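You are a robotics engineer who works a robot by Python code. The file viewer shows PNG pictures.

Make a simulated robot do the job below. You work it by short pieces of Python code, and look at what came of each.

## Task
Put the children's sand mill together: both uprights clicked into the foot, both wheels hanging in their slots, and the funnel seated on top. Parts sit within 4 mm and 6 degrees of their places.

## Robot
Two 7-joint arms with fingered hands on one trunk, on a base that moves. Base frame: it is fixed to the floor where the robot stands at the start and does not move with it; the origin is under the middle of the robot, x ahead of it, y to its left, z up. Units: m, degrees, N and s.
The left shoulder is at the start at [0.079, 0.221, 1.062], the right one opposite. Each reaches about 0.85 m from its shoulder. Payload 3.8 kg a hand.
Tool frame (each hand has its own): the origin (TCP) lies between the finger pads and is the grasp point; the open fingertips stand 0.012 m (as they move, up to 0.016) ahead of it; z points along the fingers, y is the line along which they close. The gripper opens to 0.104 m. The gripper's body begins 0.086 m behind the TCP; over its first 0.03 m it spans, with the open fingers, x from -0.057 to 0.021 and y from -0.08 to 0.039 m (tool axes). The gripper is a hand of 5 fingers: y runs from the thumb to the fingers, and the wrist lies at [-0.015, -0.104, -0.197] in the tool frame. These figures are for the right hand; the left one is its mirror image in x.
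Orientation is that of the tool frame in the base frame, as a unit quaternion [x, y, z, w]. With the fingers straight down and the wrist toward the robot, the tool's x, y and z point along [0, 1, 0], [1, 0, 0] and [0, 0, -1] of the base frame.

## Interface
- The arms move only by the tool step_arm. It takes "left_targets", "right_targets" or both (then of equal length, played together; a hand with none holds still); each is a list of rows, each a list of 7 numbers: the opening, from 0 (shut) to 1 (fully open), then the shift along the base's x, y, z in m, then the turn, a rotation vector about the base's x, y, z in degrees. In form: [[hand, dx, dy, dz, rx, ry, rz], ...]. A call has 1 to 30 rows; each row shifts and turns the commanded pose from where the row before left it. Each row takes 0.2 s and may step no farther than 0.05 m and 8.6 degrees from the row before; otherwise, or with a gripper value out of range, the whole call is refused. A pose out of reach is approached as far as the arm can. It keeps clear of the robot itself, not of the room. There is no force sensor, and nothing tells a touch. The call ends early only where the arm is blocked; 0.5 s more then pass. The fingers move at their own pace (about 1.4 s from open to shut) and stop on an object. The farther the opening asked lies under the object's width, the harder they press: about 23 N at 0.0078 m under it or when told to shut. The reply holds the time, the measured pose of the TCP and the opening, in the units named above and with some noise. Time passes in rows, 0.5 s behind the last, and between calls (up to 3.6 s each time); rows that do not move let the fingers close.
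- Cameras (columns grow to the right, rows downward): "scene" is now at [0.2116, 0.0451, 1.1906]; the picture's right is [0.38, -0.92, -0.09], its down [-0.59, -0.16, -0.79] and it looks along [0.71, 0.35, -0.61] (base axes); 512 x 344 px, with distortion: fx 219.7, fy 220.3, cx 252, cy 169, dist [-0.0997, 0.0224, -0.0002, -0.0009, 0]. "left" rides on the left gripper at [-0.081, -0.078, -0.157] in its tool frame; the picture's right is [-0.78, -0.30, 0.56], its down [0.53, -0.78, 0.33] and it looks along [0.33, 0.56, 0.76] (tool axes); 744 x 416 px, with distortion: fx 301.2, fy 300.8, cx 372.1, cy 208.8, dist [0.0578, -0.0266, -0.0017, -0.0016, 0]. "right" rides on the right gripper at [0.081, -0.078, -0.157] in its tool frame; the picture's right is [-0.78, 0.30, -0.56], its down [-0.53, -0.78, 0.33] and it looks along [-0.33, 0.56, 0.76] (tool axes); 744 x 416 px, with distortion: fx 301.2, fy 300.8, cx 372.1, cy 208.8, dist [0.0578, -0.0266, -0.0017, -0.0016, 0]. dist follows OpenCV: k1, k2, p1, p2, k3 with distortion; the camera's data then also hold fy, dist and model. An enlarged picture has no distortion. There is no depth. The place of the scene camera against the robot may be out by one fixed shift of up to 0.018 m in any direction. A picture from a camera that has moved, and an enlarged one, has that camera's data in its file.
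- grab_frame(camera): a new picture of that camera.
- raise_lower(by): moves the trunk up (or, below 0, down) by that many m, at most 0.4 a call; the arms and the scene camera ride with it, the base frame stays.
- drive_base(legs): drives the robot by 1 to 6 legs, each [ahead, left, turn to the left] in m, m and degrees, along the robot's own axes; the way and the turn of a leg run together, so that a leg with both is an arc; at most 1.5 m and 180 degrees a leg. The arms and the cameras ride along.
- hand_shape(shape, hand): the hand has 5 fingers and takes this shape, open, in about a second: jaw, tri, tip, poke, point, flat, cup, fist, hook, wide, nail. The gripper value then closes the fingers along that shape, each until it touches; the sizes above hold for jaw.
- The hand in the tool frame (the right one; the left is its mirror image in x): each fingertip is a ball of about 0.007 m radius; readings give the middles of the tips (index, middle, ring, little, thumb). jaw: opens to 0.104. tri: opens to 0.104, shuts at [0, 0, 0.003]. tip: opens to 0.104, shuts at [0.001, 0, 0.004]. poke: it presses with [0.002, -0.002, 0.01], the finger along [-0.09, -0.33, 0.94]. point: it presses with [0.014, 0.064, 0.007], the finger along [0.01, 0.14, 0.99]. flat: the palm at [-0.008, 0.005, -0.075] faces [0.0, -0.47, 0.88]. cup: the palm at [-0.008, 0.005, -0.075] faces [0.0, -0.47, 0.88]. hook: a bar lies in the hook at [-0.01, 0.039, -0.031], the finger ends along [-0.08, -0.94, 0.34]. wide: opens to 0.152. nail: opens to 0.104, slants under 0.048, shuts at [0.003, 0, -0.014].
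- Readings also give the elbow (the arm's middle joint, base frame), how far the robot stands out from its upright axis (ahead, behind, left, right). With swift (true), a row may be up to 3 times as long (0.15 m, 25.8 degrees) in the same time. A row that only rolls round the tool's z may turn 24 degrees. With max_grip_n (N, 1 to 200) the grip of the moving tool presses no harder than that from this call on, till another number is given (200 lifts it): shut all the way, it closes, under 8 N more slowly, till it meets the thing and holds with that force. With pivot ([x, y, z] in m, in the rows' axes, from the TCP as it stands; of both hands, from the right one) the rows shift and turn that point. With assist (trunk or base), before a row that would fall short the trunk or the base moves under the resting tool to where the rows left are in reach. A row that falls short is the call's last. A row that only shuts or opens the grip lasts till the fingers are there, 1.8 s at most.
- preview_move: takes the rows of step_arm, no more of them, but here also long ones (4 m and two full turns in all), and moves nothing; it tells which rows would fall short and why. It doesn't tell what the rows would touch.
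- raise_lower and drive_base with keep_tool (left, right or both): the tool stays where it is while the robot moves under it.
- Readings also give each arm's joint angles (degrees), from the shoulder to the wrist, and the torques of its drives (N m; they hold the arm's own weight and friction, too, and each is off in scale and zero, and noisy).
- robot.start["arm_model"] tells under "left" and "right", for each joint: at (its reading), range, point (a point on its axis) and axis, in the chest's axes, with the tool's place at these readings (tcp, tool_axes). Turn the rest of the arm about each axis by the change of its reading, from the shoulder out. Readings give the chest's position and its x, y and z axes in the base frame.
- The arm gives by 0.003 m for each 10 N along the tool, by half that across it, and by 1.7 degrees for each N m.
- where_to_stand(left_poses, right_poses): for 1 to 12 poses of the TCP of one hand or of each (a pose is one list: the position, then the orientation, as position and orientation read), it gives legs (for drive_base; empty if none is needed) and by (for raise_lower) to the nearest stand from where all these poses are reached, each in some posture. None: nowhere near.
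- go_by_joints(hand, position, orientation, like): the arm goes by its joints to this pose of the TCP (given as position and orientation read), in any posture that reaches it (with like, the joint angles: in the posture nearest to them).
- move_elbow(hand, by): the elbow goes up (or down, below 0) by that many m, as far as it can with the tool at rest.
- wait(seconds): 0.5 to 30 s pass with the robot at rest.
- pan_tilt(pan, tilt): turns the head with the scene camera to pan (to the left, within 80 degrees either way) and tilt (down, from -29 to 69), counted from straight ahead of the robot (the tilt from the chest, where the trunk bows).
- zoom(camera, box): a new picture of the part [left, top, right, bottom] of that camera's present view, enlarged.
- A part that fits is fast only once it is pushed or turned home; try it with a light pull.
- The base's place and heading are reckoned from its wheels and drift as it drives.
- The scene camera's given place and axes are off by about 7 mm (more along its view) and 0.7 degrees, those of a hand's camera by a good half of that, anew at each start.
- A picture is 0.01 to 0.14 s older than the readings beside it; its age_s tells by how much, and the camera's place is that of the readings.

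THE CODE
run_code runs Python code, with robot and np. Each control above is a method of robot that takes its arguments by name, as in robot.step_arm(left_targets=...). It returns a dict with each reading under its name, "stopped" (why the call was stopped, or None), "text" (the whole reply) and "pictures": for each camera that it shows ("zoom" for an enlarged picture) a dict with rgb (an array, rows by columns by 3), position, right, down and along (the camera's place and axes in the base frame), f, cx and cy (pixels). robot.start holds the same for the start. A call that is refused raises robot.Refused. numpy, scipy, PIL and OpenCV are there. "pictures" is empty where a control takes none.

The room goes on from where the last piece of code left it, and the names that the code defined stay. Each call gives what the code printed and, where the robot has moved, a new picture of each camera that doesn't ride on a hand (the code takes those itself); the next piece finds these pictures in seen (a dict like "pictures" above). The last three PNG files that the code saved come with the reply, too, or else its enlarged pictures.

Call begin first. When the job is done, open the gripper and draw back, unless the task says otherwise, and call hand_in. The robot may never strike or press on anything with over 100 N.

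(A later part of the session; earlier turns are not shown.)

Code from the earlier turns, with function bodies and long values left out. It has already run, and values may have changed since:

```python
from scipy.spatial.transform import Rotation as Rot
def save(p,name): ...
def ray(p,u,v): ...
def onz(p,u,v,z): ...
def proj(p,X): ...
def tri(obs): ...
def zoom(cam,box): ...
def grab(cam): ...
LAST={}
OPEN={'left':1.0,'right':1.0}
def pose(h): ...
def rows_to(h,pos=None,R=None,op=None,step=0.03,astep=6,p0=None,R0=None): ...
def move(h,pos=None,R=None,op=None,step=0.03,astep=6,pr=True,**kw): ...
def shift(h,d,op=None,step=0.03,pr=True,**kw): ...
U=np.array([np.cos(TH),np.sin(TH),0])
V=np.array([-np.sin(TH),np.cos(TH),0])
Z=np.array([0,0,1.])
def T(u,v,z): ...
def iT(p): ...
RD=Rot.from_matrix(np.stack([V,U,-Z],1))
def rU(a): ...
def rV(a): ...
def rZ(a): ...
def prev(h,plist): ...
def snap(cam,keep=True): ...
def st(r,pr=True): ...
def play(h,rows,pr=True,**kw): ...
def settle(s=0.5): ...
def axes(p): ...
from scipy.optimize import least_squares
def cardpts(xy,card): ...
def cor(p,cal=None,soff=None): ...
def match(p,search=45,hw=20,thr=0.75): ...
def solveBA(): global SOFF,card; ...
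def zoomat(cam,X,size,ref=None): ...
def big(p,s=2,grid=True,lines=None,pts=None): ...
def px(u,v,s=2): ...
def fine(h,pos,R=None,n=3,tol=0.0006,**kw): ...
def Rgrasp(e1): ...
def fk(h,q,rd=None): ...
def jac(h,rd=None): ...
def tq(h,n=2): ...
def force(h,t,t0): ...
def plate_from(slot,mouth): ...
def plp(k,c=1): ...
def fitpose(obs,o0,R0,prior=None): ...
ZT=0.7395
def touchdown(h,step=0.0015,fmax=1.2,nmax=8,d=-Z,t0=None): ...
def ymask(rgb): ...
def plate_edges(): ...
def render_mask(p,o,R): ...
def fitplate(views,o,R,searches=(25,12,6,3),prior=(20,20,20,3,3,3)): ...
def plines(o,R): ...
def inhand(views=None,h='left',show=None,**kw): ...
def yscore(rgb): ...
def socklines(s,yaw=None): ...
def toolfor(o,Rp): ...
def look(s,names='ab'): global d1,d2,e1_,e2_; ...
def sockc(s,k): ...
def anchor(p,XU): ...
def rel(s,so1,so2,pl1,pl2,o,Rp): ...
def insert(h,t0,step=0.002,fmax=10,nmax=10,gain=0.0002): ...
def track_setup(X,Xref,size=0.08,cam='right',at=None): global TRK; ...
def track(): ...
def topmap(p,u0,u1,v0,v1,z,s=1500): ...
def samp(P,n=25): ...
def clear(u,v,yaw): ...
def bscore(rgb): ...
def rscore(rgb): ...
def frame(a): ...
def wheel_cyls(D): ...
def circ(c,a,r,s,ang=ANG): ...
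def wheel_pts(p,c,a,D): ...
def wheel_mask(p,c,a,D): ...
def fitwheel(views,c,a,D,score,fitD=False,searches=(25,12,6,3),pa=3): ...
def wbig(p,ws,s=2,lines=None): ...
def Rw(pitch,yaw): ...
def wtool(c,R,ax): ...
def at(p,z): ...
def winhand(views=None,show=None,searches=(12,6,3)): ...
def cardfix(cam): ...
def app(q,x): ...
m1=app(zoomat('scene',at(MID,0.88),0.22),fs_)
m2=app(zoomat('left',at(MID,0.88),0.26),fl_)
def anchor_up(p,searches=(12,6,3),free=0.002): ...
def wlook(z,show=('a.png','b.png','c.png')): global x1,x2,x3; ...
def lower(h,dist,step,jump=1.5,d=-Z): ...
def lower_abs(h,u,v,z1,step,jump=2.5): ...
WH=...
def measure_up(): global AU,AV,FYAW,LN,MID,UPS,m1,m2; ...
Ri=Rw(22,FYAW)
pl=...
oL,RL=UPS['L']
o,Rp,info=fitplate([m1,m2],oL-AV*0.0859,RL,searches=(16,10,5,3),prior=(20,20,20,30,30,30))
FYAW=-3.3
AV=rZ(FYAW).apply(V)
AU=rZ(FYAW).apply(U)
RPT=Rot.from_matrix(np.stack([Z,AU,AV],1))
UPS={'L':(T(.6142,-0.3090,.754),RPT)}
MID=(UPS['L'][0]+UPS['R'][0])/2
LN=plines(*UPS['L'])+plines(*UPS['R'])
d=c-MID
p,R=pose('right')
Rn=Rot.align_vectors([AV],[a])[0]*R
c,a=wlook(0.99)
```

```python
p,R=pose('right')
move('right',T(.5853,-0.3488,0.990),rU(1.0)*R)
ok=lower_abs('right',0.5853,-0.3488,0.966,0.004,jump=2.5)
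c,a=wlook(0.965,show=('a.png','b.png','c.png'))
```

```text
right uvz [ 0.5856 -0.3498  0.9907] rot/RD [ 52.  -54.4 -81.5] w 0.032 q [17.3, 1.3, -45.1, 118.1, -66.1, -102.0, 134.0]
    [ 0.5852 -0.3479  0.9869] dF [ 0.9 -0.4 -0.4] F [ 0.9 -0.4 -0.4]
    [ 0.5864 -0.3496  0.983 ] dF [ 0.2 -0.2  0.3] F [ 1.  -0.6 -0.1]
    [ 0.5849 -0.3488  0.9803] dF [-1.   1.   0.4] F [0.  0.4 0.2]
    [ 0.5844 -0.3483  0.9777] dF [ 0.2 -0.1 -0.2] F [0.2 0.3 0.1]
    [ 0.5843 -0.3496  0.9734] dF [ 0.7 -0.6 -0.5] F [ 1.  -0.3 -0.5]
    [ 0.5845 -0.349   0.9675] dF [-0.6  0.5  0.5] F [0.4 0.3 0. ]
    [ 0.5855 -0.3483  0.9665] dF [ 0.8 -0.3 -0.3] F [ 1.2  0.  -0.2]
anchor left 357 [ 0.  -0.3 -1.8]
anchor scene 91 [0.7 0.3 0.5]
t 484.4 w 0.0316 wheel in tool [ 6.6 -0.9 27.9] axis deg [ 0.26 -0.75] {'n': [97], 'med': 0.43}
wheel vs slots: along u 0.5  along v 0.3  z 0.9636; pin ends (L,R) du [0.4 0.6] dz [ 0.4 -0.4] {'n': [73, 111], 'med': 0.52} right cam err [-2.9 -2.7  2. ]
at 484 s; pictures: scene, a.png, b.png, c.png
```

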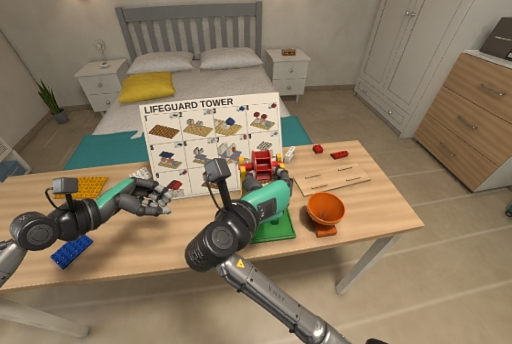

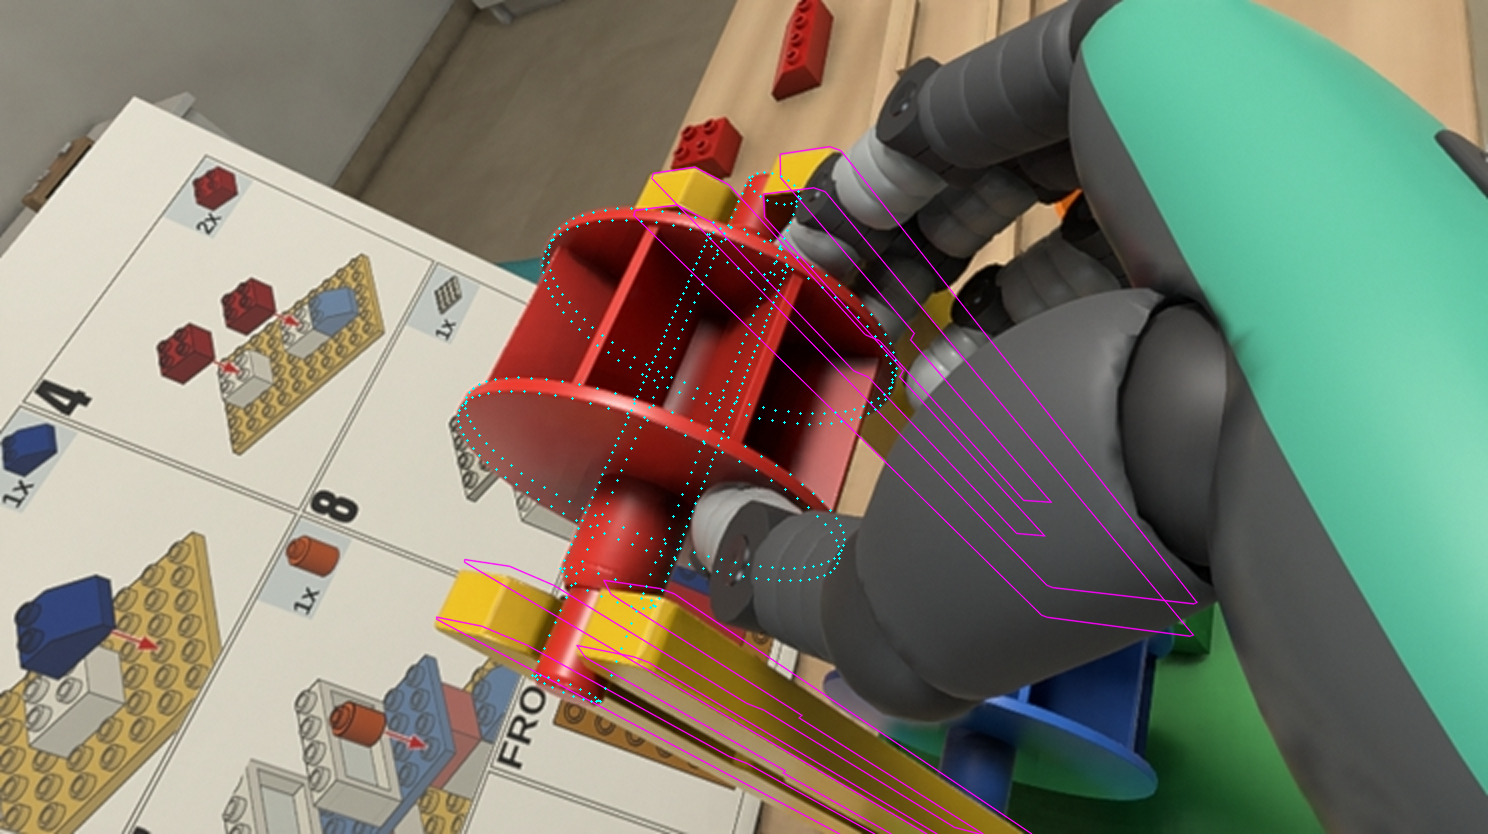

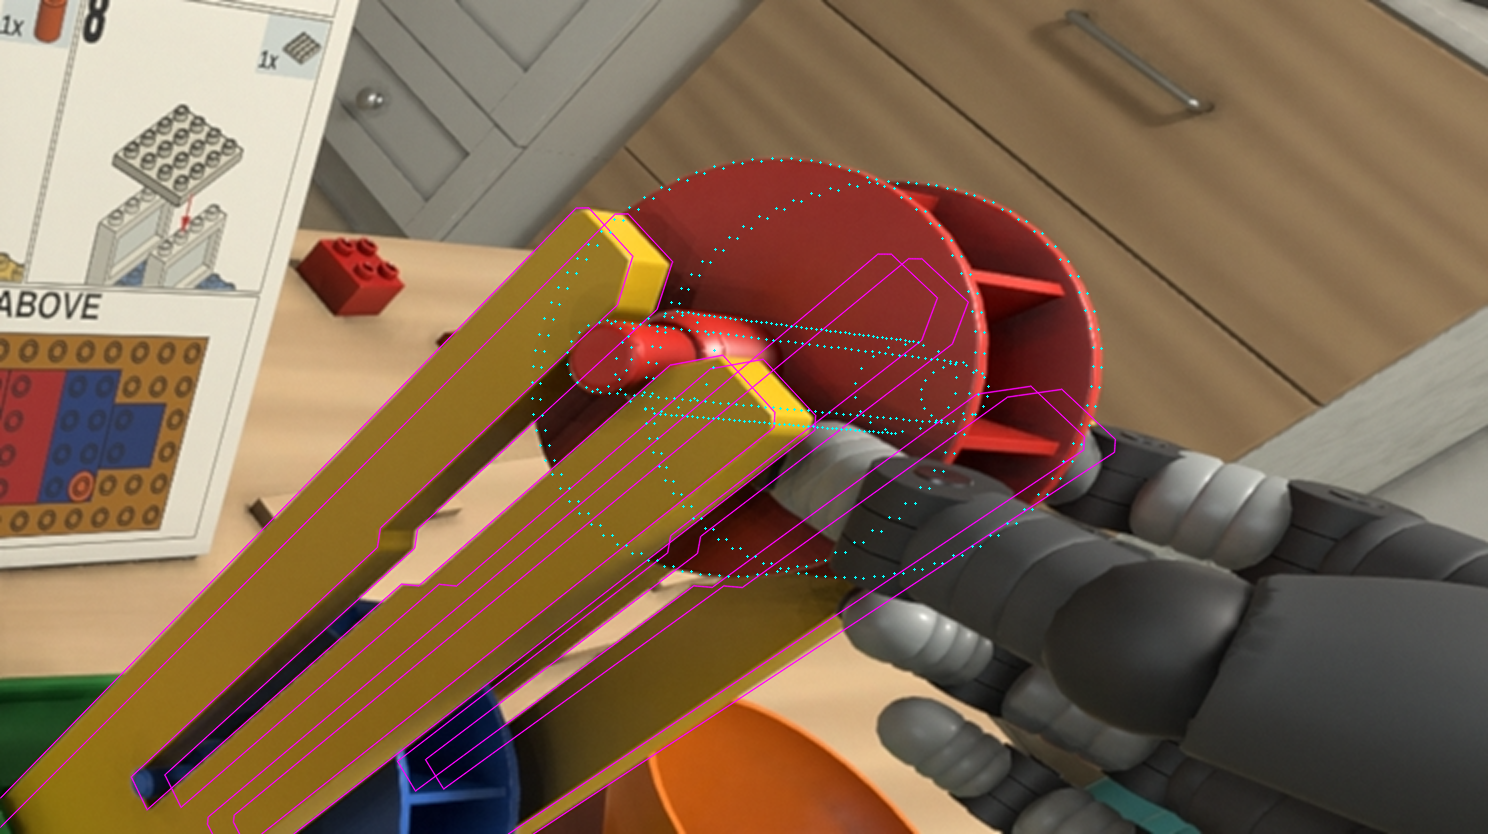

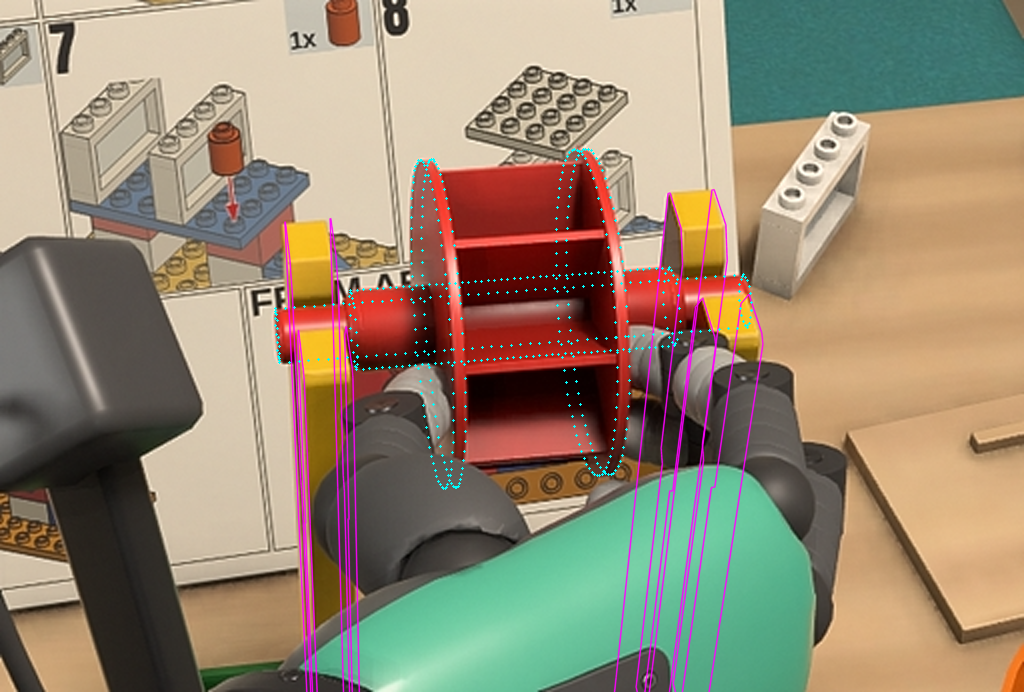

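```python
ok=lower_abs('right',0.5850,-0.3490,0.921,0.008)
if ok: ok=lower_abs('right',0.5850,-0.3490,0.9145,0.0025,jump=1.8)
c,a=wlook(0.915,show=('a.png','b.png','c.png'))
```

```text
[ 0.5838 -0.3489  0.9605] dF [ 0.6 -0.2 -0.2] F [ 0.6 -0.2 -0.2]
    [ 0.5857 -0.3486  0.9512] dF [0.1 0.  0.1] F [ 0.7 -0.1 -0.1]
    [ 0.585  -0.3504  0.9429] dF [ 0.3 -0.  -0.3] F [ 1.  -0.2 -0.4]
    [ 0.5862 -0.3492  0.9358] dF [-0.   0.2  0.2] F [ 0.9  0.  -0.2]
    [ 0.585  -0.3495  0.9269] dF [0.2 0.  0.1] F [ 1.1  0.1 -0.1]
    [ 0.5858 -0.3491  0.9234] dF [ 0.2  0.2 -0.1] F [ 1.3  0.2 -0.2]
    [ 0.5845 -0.3496  0.9207] dF [ 0.5 -0.  -0.2] F [ 0.5 -0.  -0.2]
    [ 0.5848 -0.3495  0.9188] dF [-0.4 -0.1  0.2] F [ 0.  -0.1  0. ]
    [ 0.585  -0.3479  0.9162] dF [-0.3  0.5  0.9] F [-0.2  0.4  0.9]
    [ 0.5837 -0.348   0.9159] dF [ 0.6 -0.7  0.7] F [ 0.3 -0.3  1.6]
anchor left 391 [-0.  -0.2 -1.4]
anchor scene 147 [-0.5  0.4  2.6]
t 499.3 w 0.0297 wheel in tool [ 6.6 -0.7 29.8] axis deg [0.12 0.1 ] {'n': [81], 'med': 0.68}
wheel vs slots: along u -0.3  along v 0.5  z 0.9133; pin ends (L,R) du [-0.1 -0.5] dz [-0.4  0.4] {'n': [50, 99], 'med': 0.77} right cam err [-2.4 -2.4  2.5]
at 499 s; pictures: scene, a.png, b.png, c.png
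```

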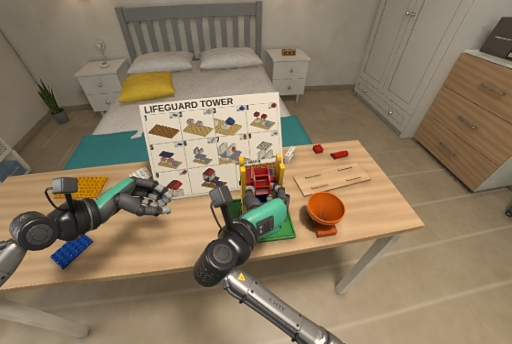

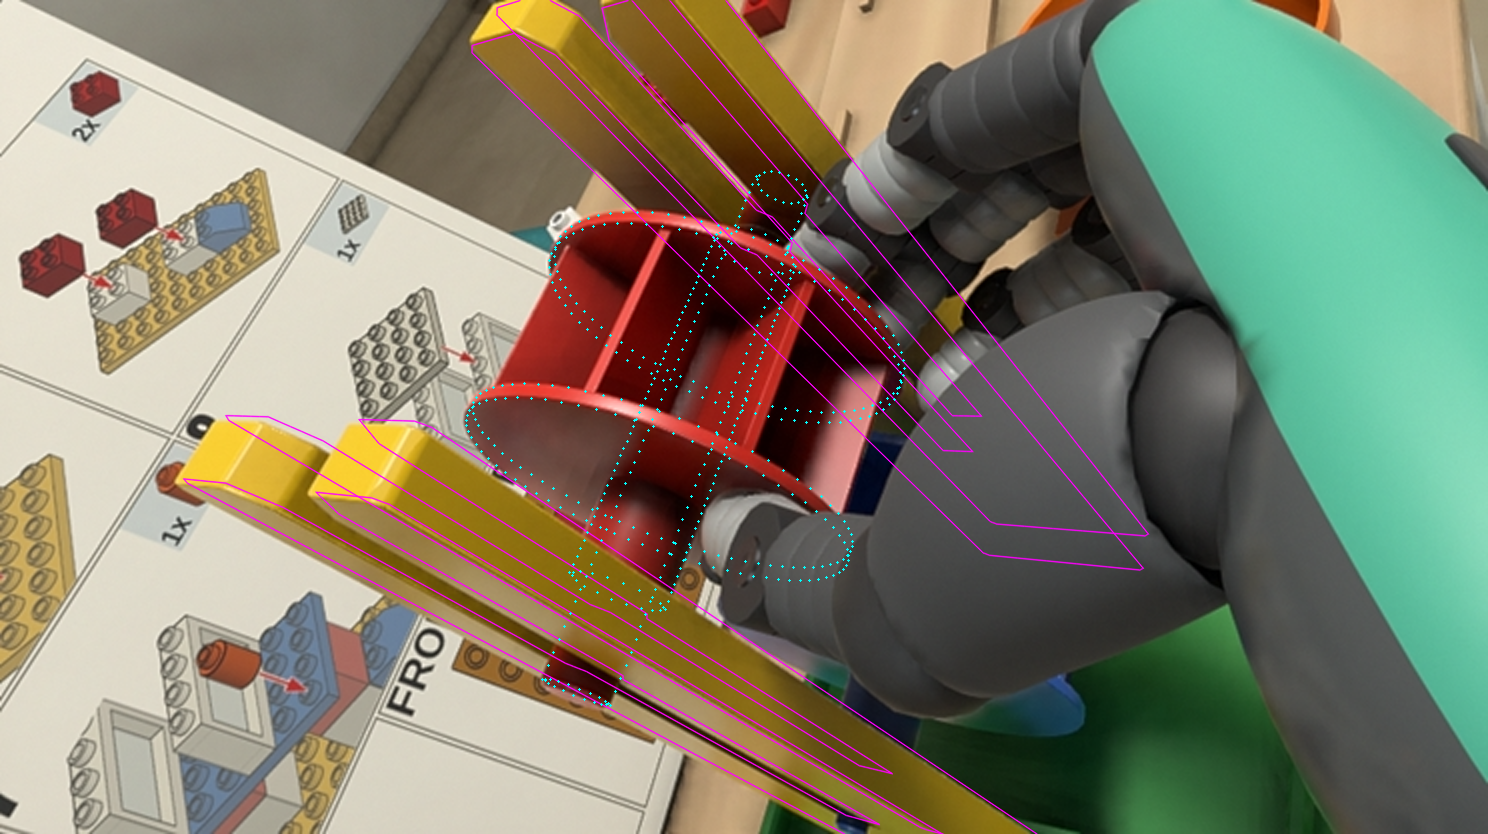

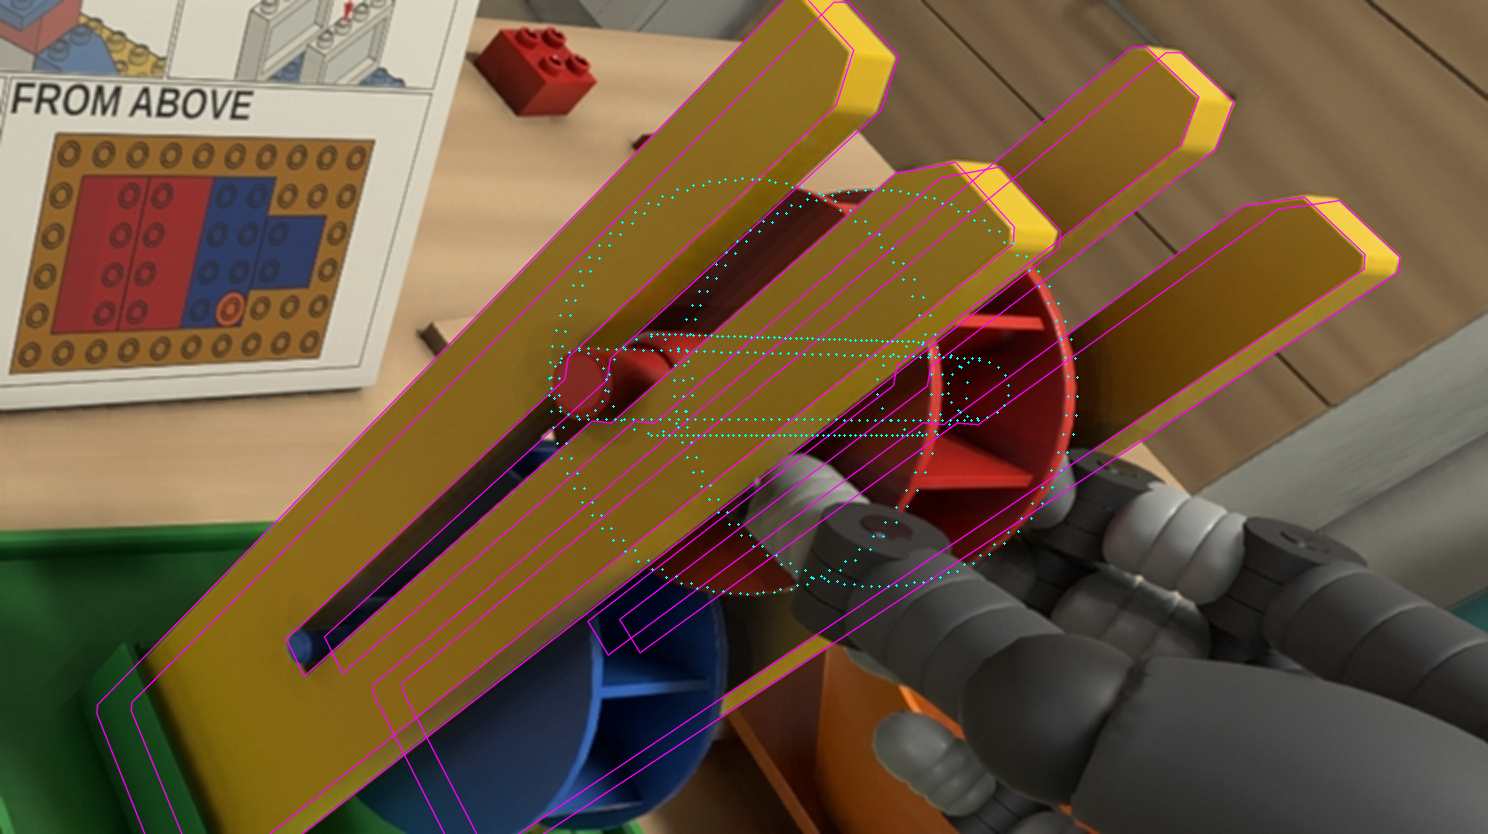

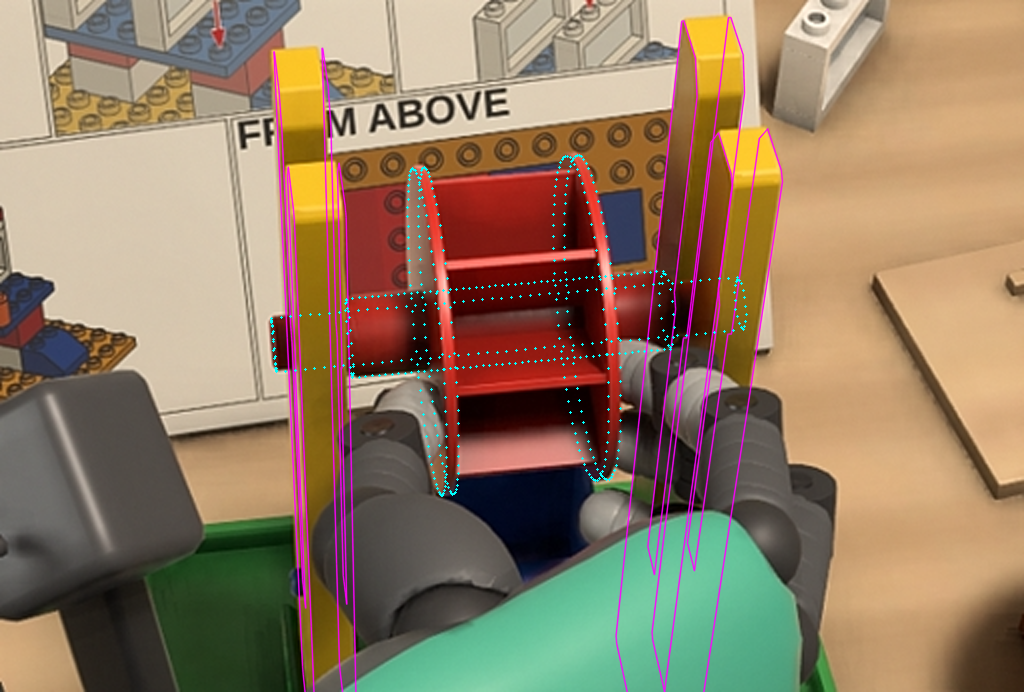

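```python
shift('right',Z*0.0007,op=0.39,pr=False);settle()
shift('right',-AU*0.024,step=0.006,pr=False)
shift('right',-AU*0.045+Z*0.02,step=0.015)
FC=T(.565,-0.535,.78)
pl=[(T(.50,-0.55,.98),Rw(35,0)),(T(.56,-0.68,.94),rZ(-30)*RD),(T(.58,-0.68,.88),rU(25)*RD)]
if prev('right',pl):
    for p,R in pl: move('right',p,R,op=0.3)
settle()
f1=zoomat('right',FC,0.16);f2=zoomat('scene',FC,0.16);f3=zoomat('left',FC,0.16)
save(big(f1),'a.png');save(big(f2),'b.png');save(big(f3),'c.png')
```

```text
right uvz [ 0.5156 -0.344   0.9371] rot/RD [ 51.8 -54.4 -81.2] w 0.0392 q [6.1, 7.5, -53.1, 122.3, -72.3, -104.3, 143.4]
right hand would fall short: row 1, 2, 3 (row 1: joint 4 at its end (1 is at the shoulder); short by 0.083 m and 6.0 degrees; another posture of the arm reaches the last pose; with assist the robot looks for a place from which the rows are in reach)
at 504 s; pictures: scene, a.png, b.png, c.png
```

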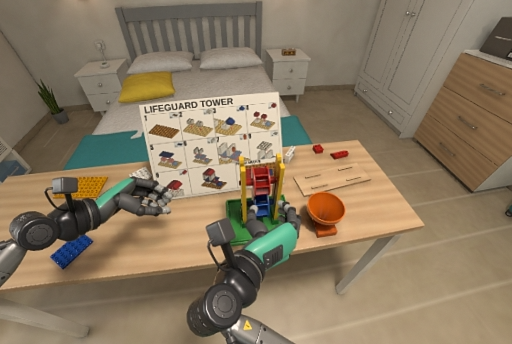

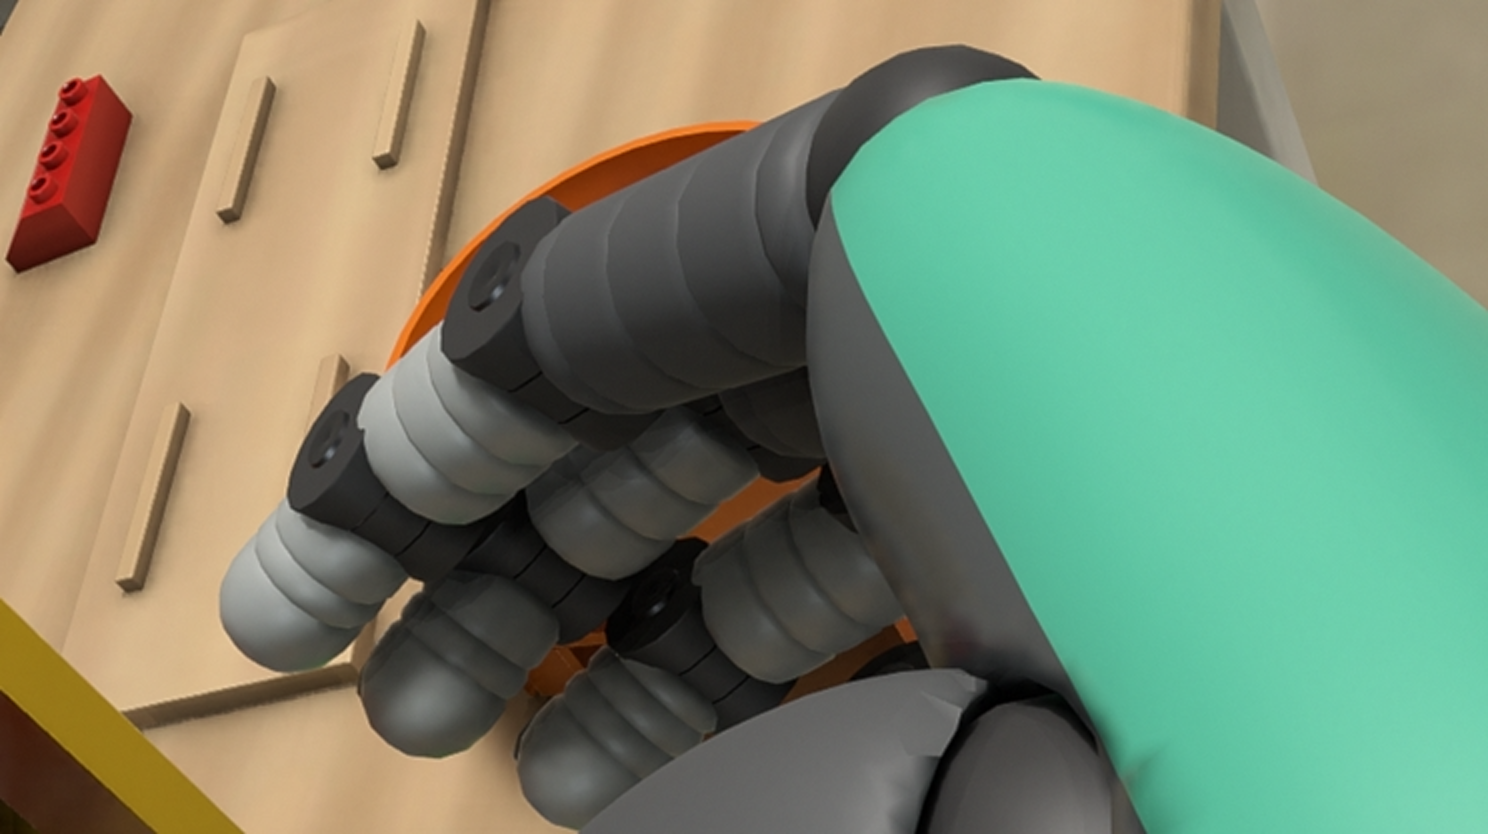

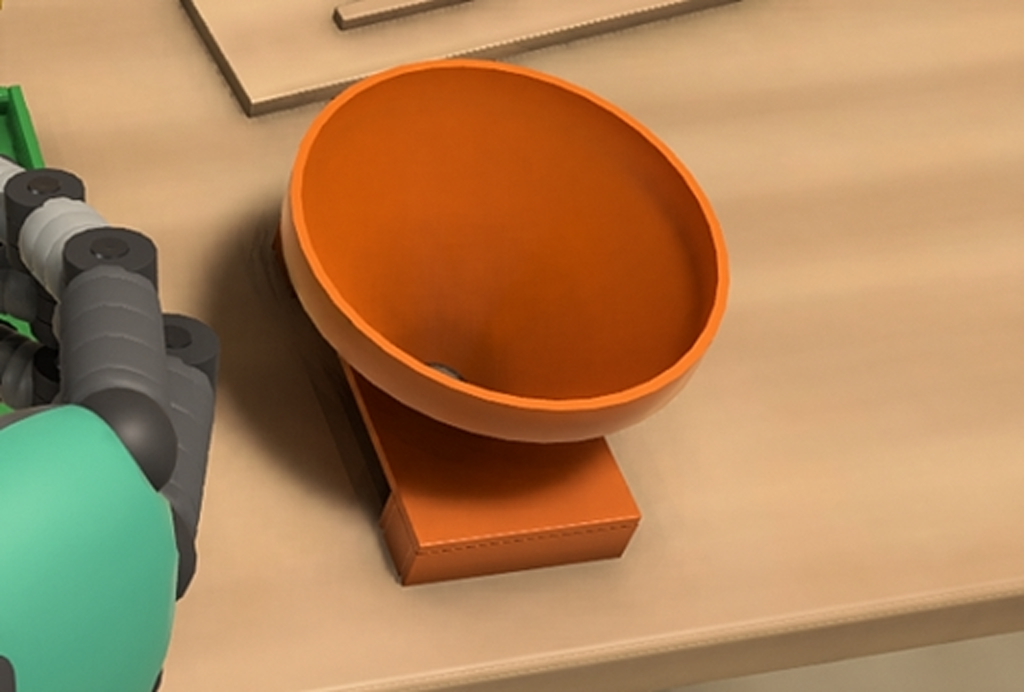

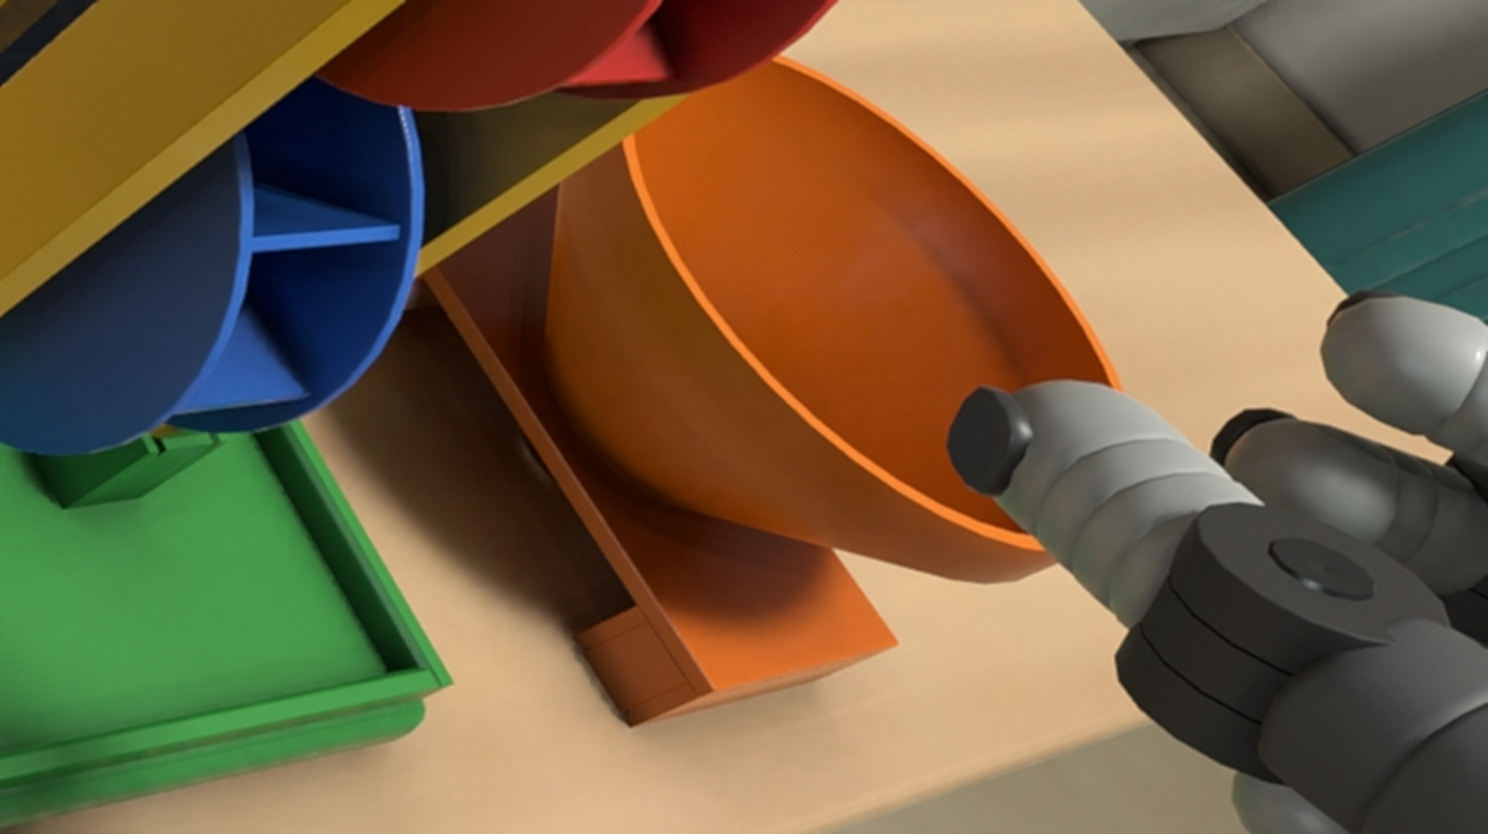

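```python
pl=[(T(.515,-0.36,1.0),Rw(28,-3)),(T(.58,-0.58,1.03),Rw(40,0)),(T(.63,-0.68,.97),rZ(-30)*RD),(T(.60,-0.68,.89),rU(25)*RD)]
if prev('right',pl):
    for p,R in pl: move('right',p,R,op=0.3)
settle()
f1=app(zoomat('right',FC,0.16),None);f2=app(zoomat('scene',FC,0.16),cardfix('scene'));f3=app(zoomat('left',FC,0.16),cardfix('left'))
save(big(f1),'a.png');save(big(f2),'b.png');save(big(f3),'c.png')
```

```text
every row is in reach
  right uvz [ 0.5147 -0.36    1.0005] rot/RD [ 47.3 -49.6 -83.1] w 0.0313 q [9.7, 1.5, -49.3, 131.3, -72.1, -108.8, 123.5]
  right uvz [ 0.5807 -0.5799  1.0317] rot/RD [ 39.  -39.1 -83.4] w 0.0306 q [15.0, 11.9, -1.3, 137.8, -28.9, -99.8, 94.3]
  right uvz [ 0.6298 -0.6799  0.9654] rot/RD [ -0.1   0.1 -30.1] w 0.0306 q [30.9, 39.0, 4.6, 104.1, 21.9, -96.5, 28.1]
  !! pos err [-0.0002 -0.     -0.0046]
  right uvz [ 0.5994 -0.681   0.8921] rot/RD [25.2 -0.2 -0.3] w 0.0306 q [18.9, 34.2, 25.5, 89.6, 60.1, -85.6, -8.2]
scene 146 fix mm [ 0.2 -0.1 -0.4] deg [ 0.    0.02 -0.  ]
left 130 fix mm [ 0.1 -0.3 -1.3] deg [ 0.05  0.01 -0.04]
at 512 s; pictures: scene, a.png, b.png, c.png
```

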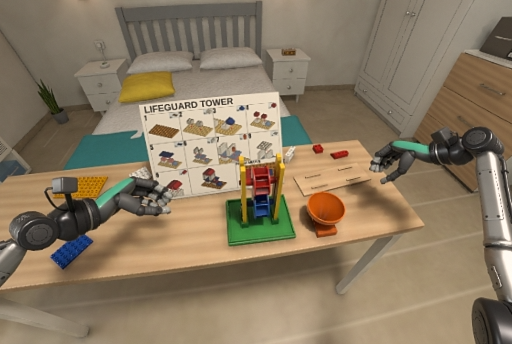

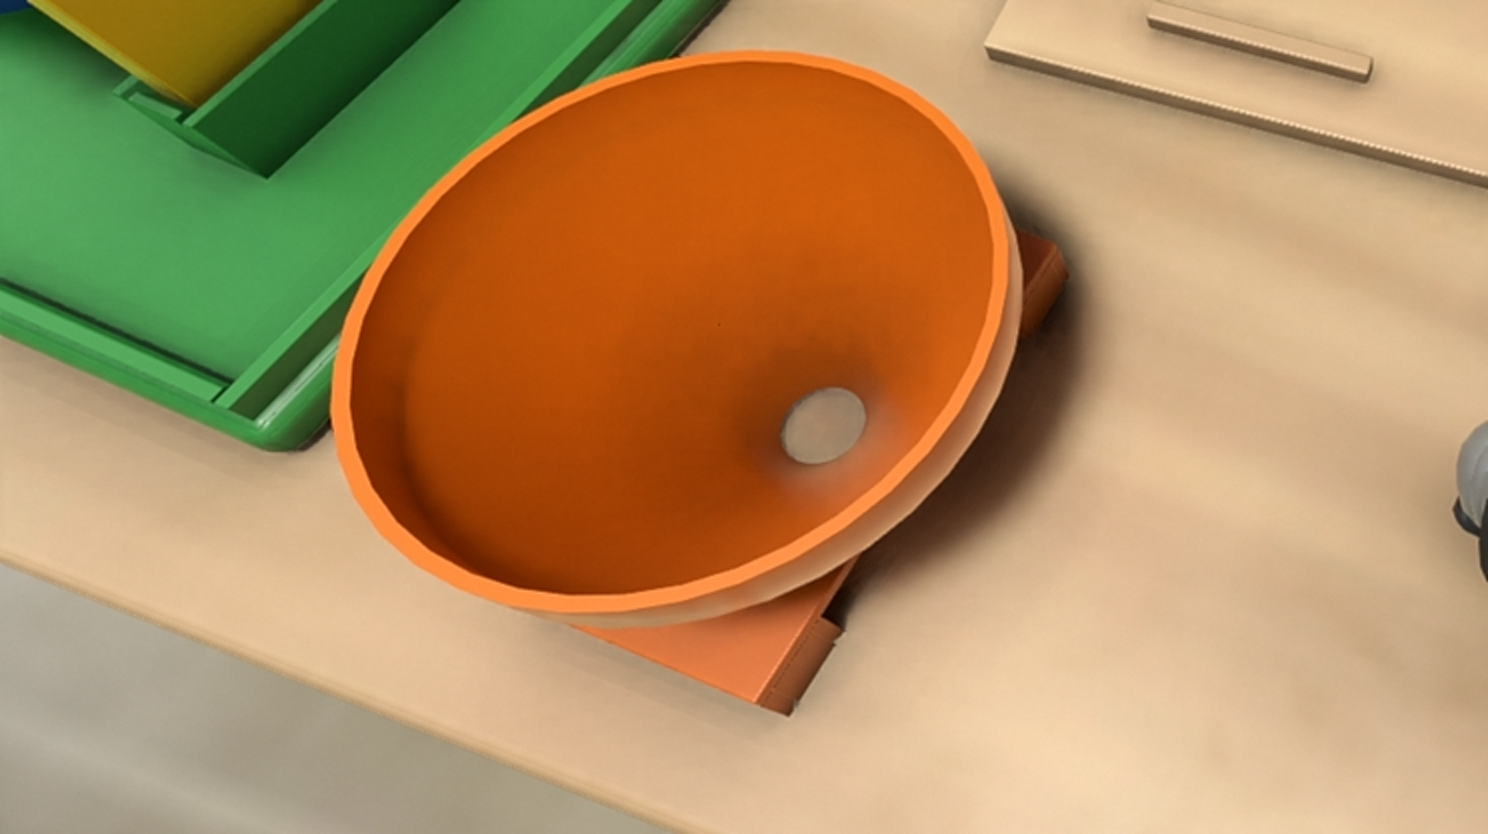

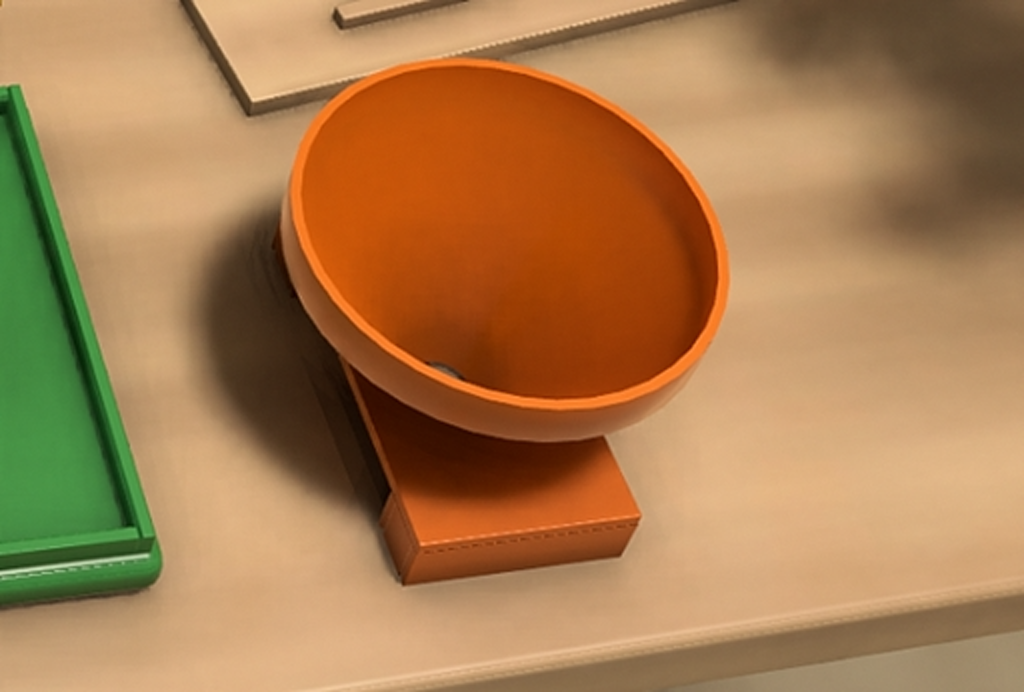

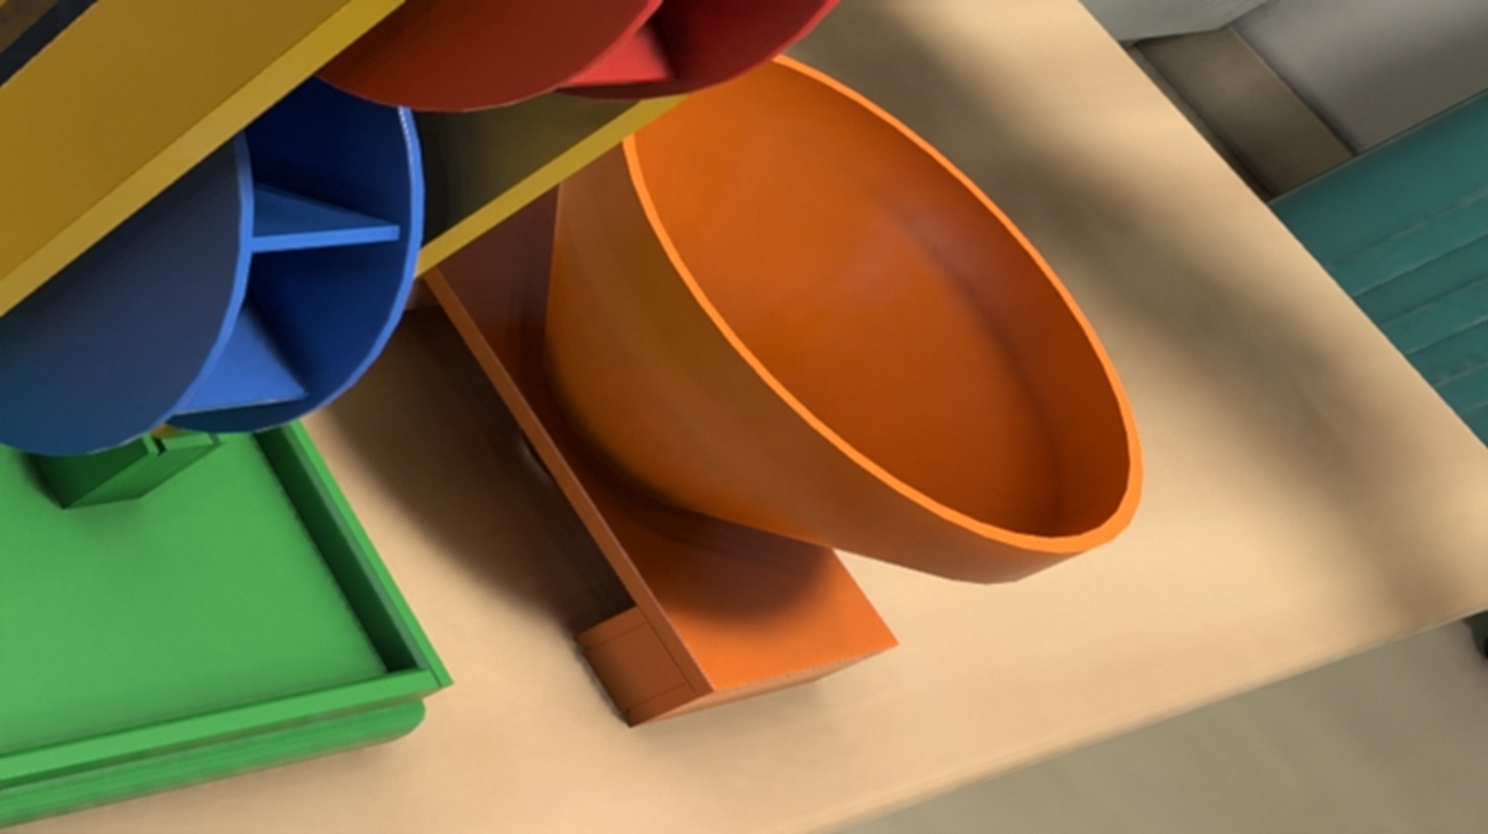

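```python
Q={}
for k,obs in {'NLt':[(f2,419,547),(f3,711,692)],'NRt':[(f2,640,517),(f3,898,643),(f1,757,703)],'NLb':[(f2,404,585),(f3,631,726)],'NRb':[(f2,622,556),(f1,789,715)],'NLb2':[(f2,381,520),(f3,577,636)]}.items():
    X,e=tri([(p,*px(u,v)) for p,u,v in obs]);Q[k]=X;print(k,iT(X),e)
zt=(Q['NLt'][2]+Q['NRt'][2])/2
print('FRt',iT(onz(f1,*px(1056,243),zt)),'NRt',iT(onz(f1,*px(757,703),zt)),'NRb2',iT(onz(f1,*px(843,630),ZT)),'NRb',iT(onz(f1,*px(789,715),ZT)),'FRb',iT(onz(f1,*px(1068,273),ZT)),'hole',iT(onz(f1,*px(823,425),0.745)))
rim={0:[(333,400),(350,305),(385,240),(470,152),(600,80),(750,50),(870,72),(960,130),(1008,230),(1000,320),(950,420),(850,525),(700,594),(600,611),(500,602),(400,550),(350,480)],1:[(289,190),(310,120),(380,72),(460,59),(560,82),(650,135),(710,205),(729,275),(700,352),(640,398),(560,410),(480,397),(400,357),(330,295)],2:[(623,145),(650,225),(720,335),(820,440),(940,520),(1060,553),(1125,527),(1142,465),(1110,360),(1030,243),(920,140),(800,65)]}
VW=[f1,f2,f3]
def res(x):
    return np.concatenate([[np.linalg.norm((onz(VW[i],*px(*uv),x[2])-x[:3])[:2])-x[3] for uv in rim[i]] for i in rim])
s=least_squares(res,np.r_[T(.565,-.535,.82),0.055],x_scale=0.01);print('rim',iT(s.x[:3]),s.x[3],(s.fun*1000).round(1));RIM=s.x
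```

```text
NLt [ 0.5231 -0.5023  0.7602] [0.0004, 0.0004]
NRt [ 0.5217 -0.5596  0.7601] [0.0009, 0.0007, 0.0006]
NLb [ 0.5232 -0.5028  0.7414] [0.0005, 0.0005]
NRb [ 0.5216 -0.5596  0.7405] [0.0007, 0.0007]
NLb2 [ 0.5403 -0.5035  0.7421] [0.0002, 0.0002]
FRt [ 0.6249 -0.5632  0.7601] NRt [ 0.5223 -0.5597  0.7601] NRb2 [ 0.5393 -0.5595  0.7395] NRb [ 0.5223 -0.5589  0.7395] FRb [ 0.6258 -0.5621  0.7395] hole [ 0.574 -0.534  0.745]
rim [ 0.5737 -0.5328  0.8165] 0.05167316012816859 [-1.  -0.3  0.   0.1  0.1  0.5  0.1  0.6  0.8  0.3 -0.4  0.1 -0.7 -0.7 -0.7 -1.  -1.2  0.4  0.4 -0.7 -0.8 -2.  -1.7 -0.5 -0.  -0.2  1.   0.9  0.8
 -0.   0.2 -0.2 -0.2  0.3  0.9  0.3 -0.2 -0.   0.5  1.3  1.6  0.7  0.4]
at 512 s; pictures: none, as the robot has not moved
```

```python
FCEN=T(.5739,-0.5327,0.8165);FY0=-1.9
move('right',T(.60,-0.66,.93),RD)
st(robot.hand_shape(shape='wide',hand='right'),False);OPEN['right']=1.0;settle()
for op in(1.0,0.85,0.75,0.68,0.62):
    shift('right',[0,0,0],op=op,pr=False,max_grip_n=12);settle();print(op,LAST['right_gripper_width'],np.round(np.array(LAST['right_fingertips'])*1000,1).tolist())
shift('right',[0,0,0],op=0.88,pr=False)
R1=rZ(FY0)*RD;R2_=rZ(FYAW+90)*RD
prev('right',[(at(FCEN,.90),R1),(at(FCEN,.80),R1),(at(FCEN,.90),R1),(T(.58,-0.55,1.06),rZ(45)*RD),(at(MID,1.07),R2_),(at(MID,1.02),R2_)])
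print(LAST['trunk travel left (down, up)'])
```

```text
right uvz [ 0.6004 -0.6604  0.9295] rot/RD [-0.3  0.1  0.1] w 0.0306 q [17.8, 39.9, 14.1, 107.8, 41.8, -86.8, 0.7]
1.0 0.1518 [[7.3, 82.1, -13.4], [-11.3, 82.6, -12.5], [-26.3, 83.6, -16.3], [-46.0, 78.3, -37.9], [-0.1, -84.4, -15.0]]
0.85 0.1288 [[6.0, 71.9, -4.3], [-10.7, 71.2, -4.3], [-26.3, 73.6, -8.5], [-42.3, 69.8, -28.4], [0.0, -72.6, -5.3]]
0.75 0.1122 [[6.3, 64.0, 0.1], [-10.9, 64.3, 2.2], [-27.7, 65.1, -3.3], [-43.3, 62.5, -22.7], [0.1, -65.0, -0.8]]
0.68 0.0995 [[5.8, 56.3, 3.5], [-11.6, 58.4, 3.9], [-26.9, 59.1, 0.2], [-42.4, 57.4, -19.0], [-0.1, -58.7, 1.3]]
0.62 0.0962 [[5.9, 53.7, 3.9], [-10.9, 54.7, 4.0], [-27.6, 55.0, 0.5], [-41.9, 49.3, -16.4], [-0.1, -55.3, 3.0]]
every row is in reach
[-0.25, 0.207]
at 524 s; pictures: scene
```

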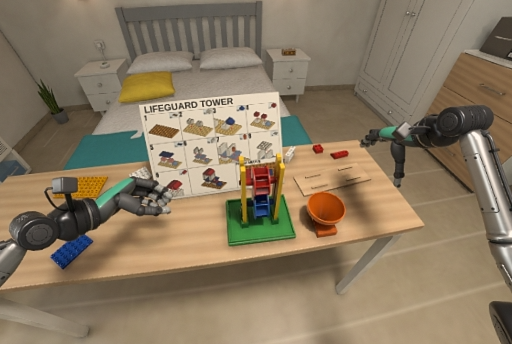

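```python
move('right',at(FCEN,.90),R1,op=0.88)
shift('right',[0,0,0],op=0.69,pr=False);settle()
p,R=pose('right');tips=p+R.apply(LAST['right_fingertips']);print(LAST['right_gripper_width'])
g1=zoomat('left',p+Z*0.0,0.2);g2=zoomat('scene',p,0.2)
ln=[(t,t+Z*0.03) for t in tips[[0,4]]]
save(big(g1,pts=tips,lines=ln),'a.png');save(big(g2,pts=tips,lines=ln),'b.png')
```

```text
right uvz [ 0.5756 -0.5347  0.9008] rot/RD [ 0.2 -0.1 -2.1] w 0.1328 q [13.0, 32.4, 1.1, 123.5, 27.2, -89.5, 17.9]
0.1057
at 527 s; pictures: scene, a.png, b.png
```

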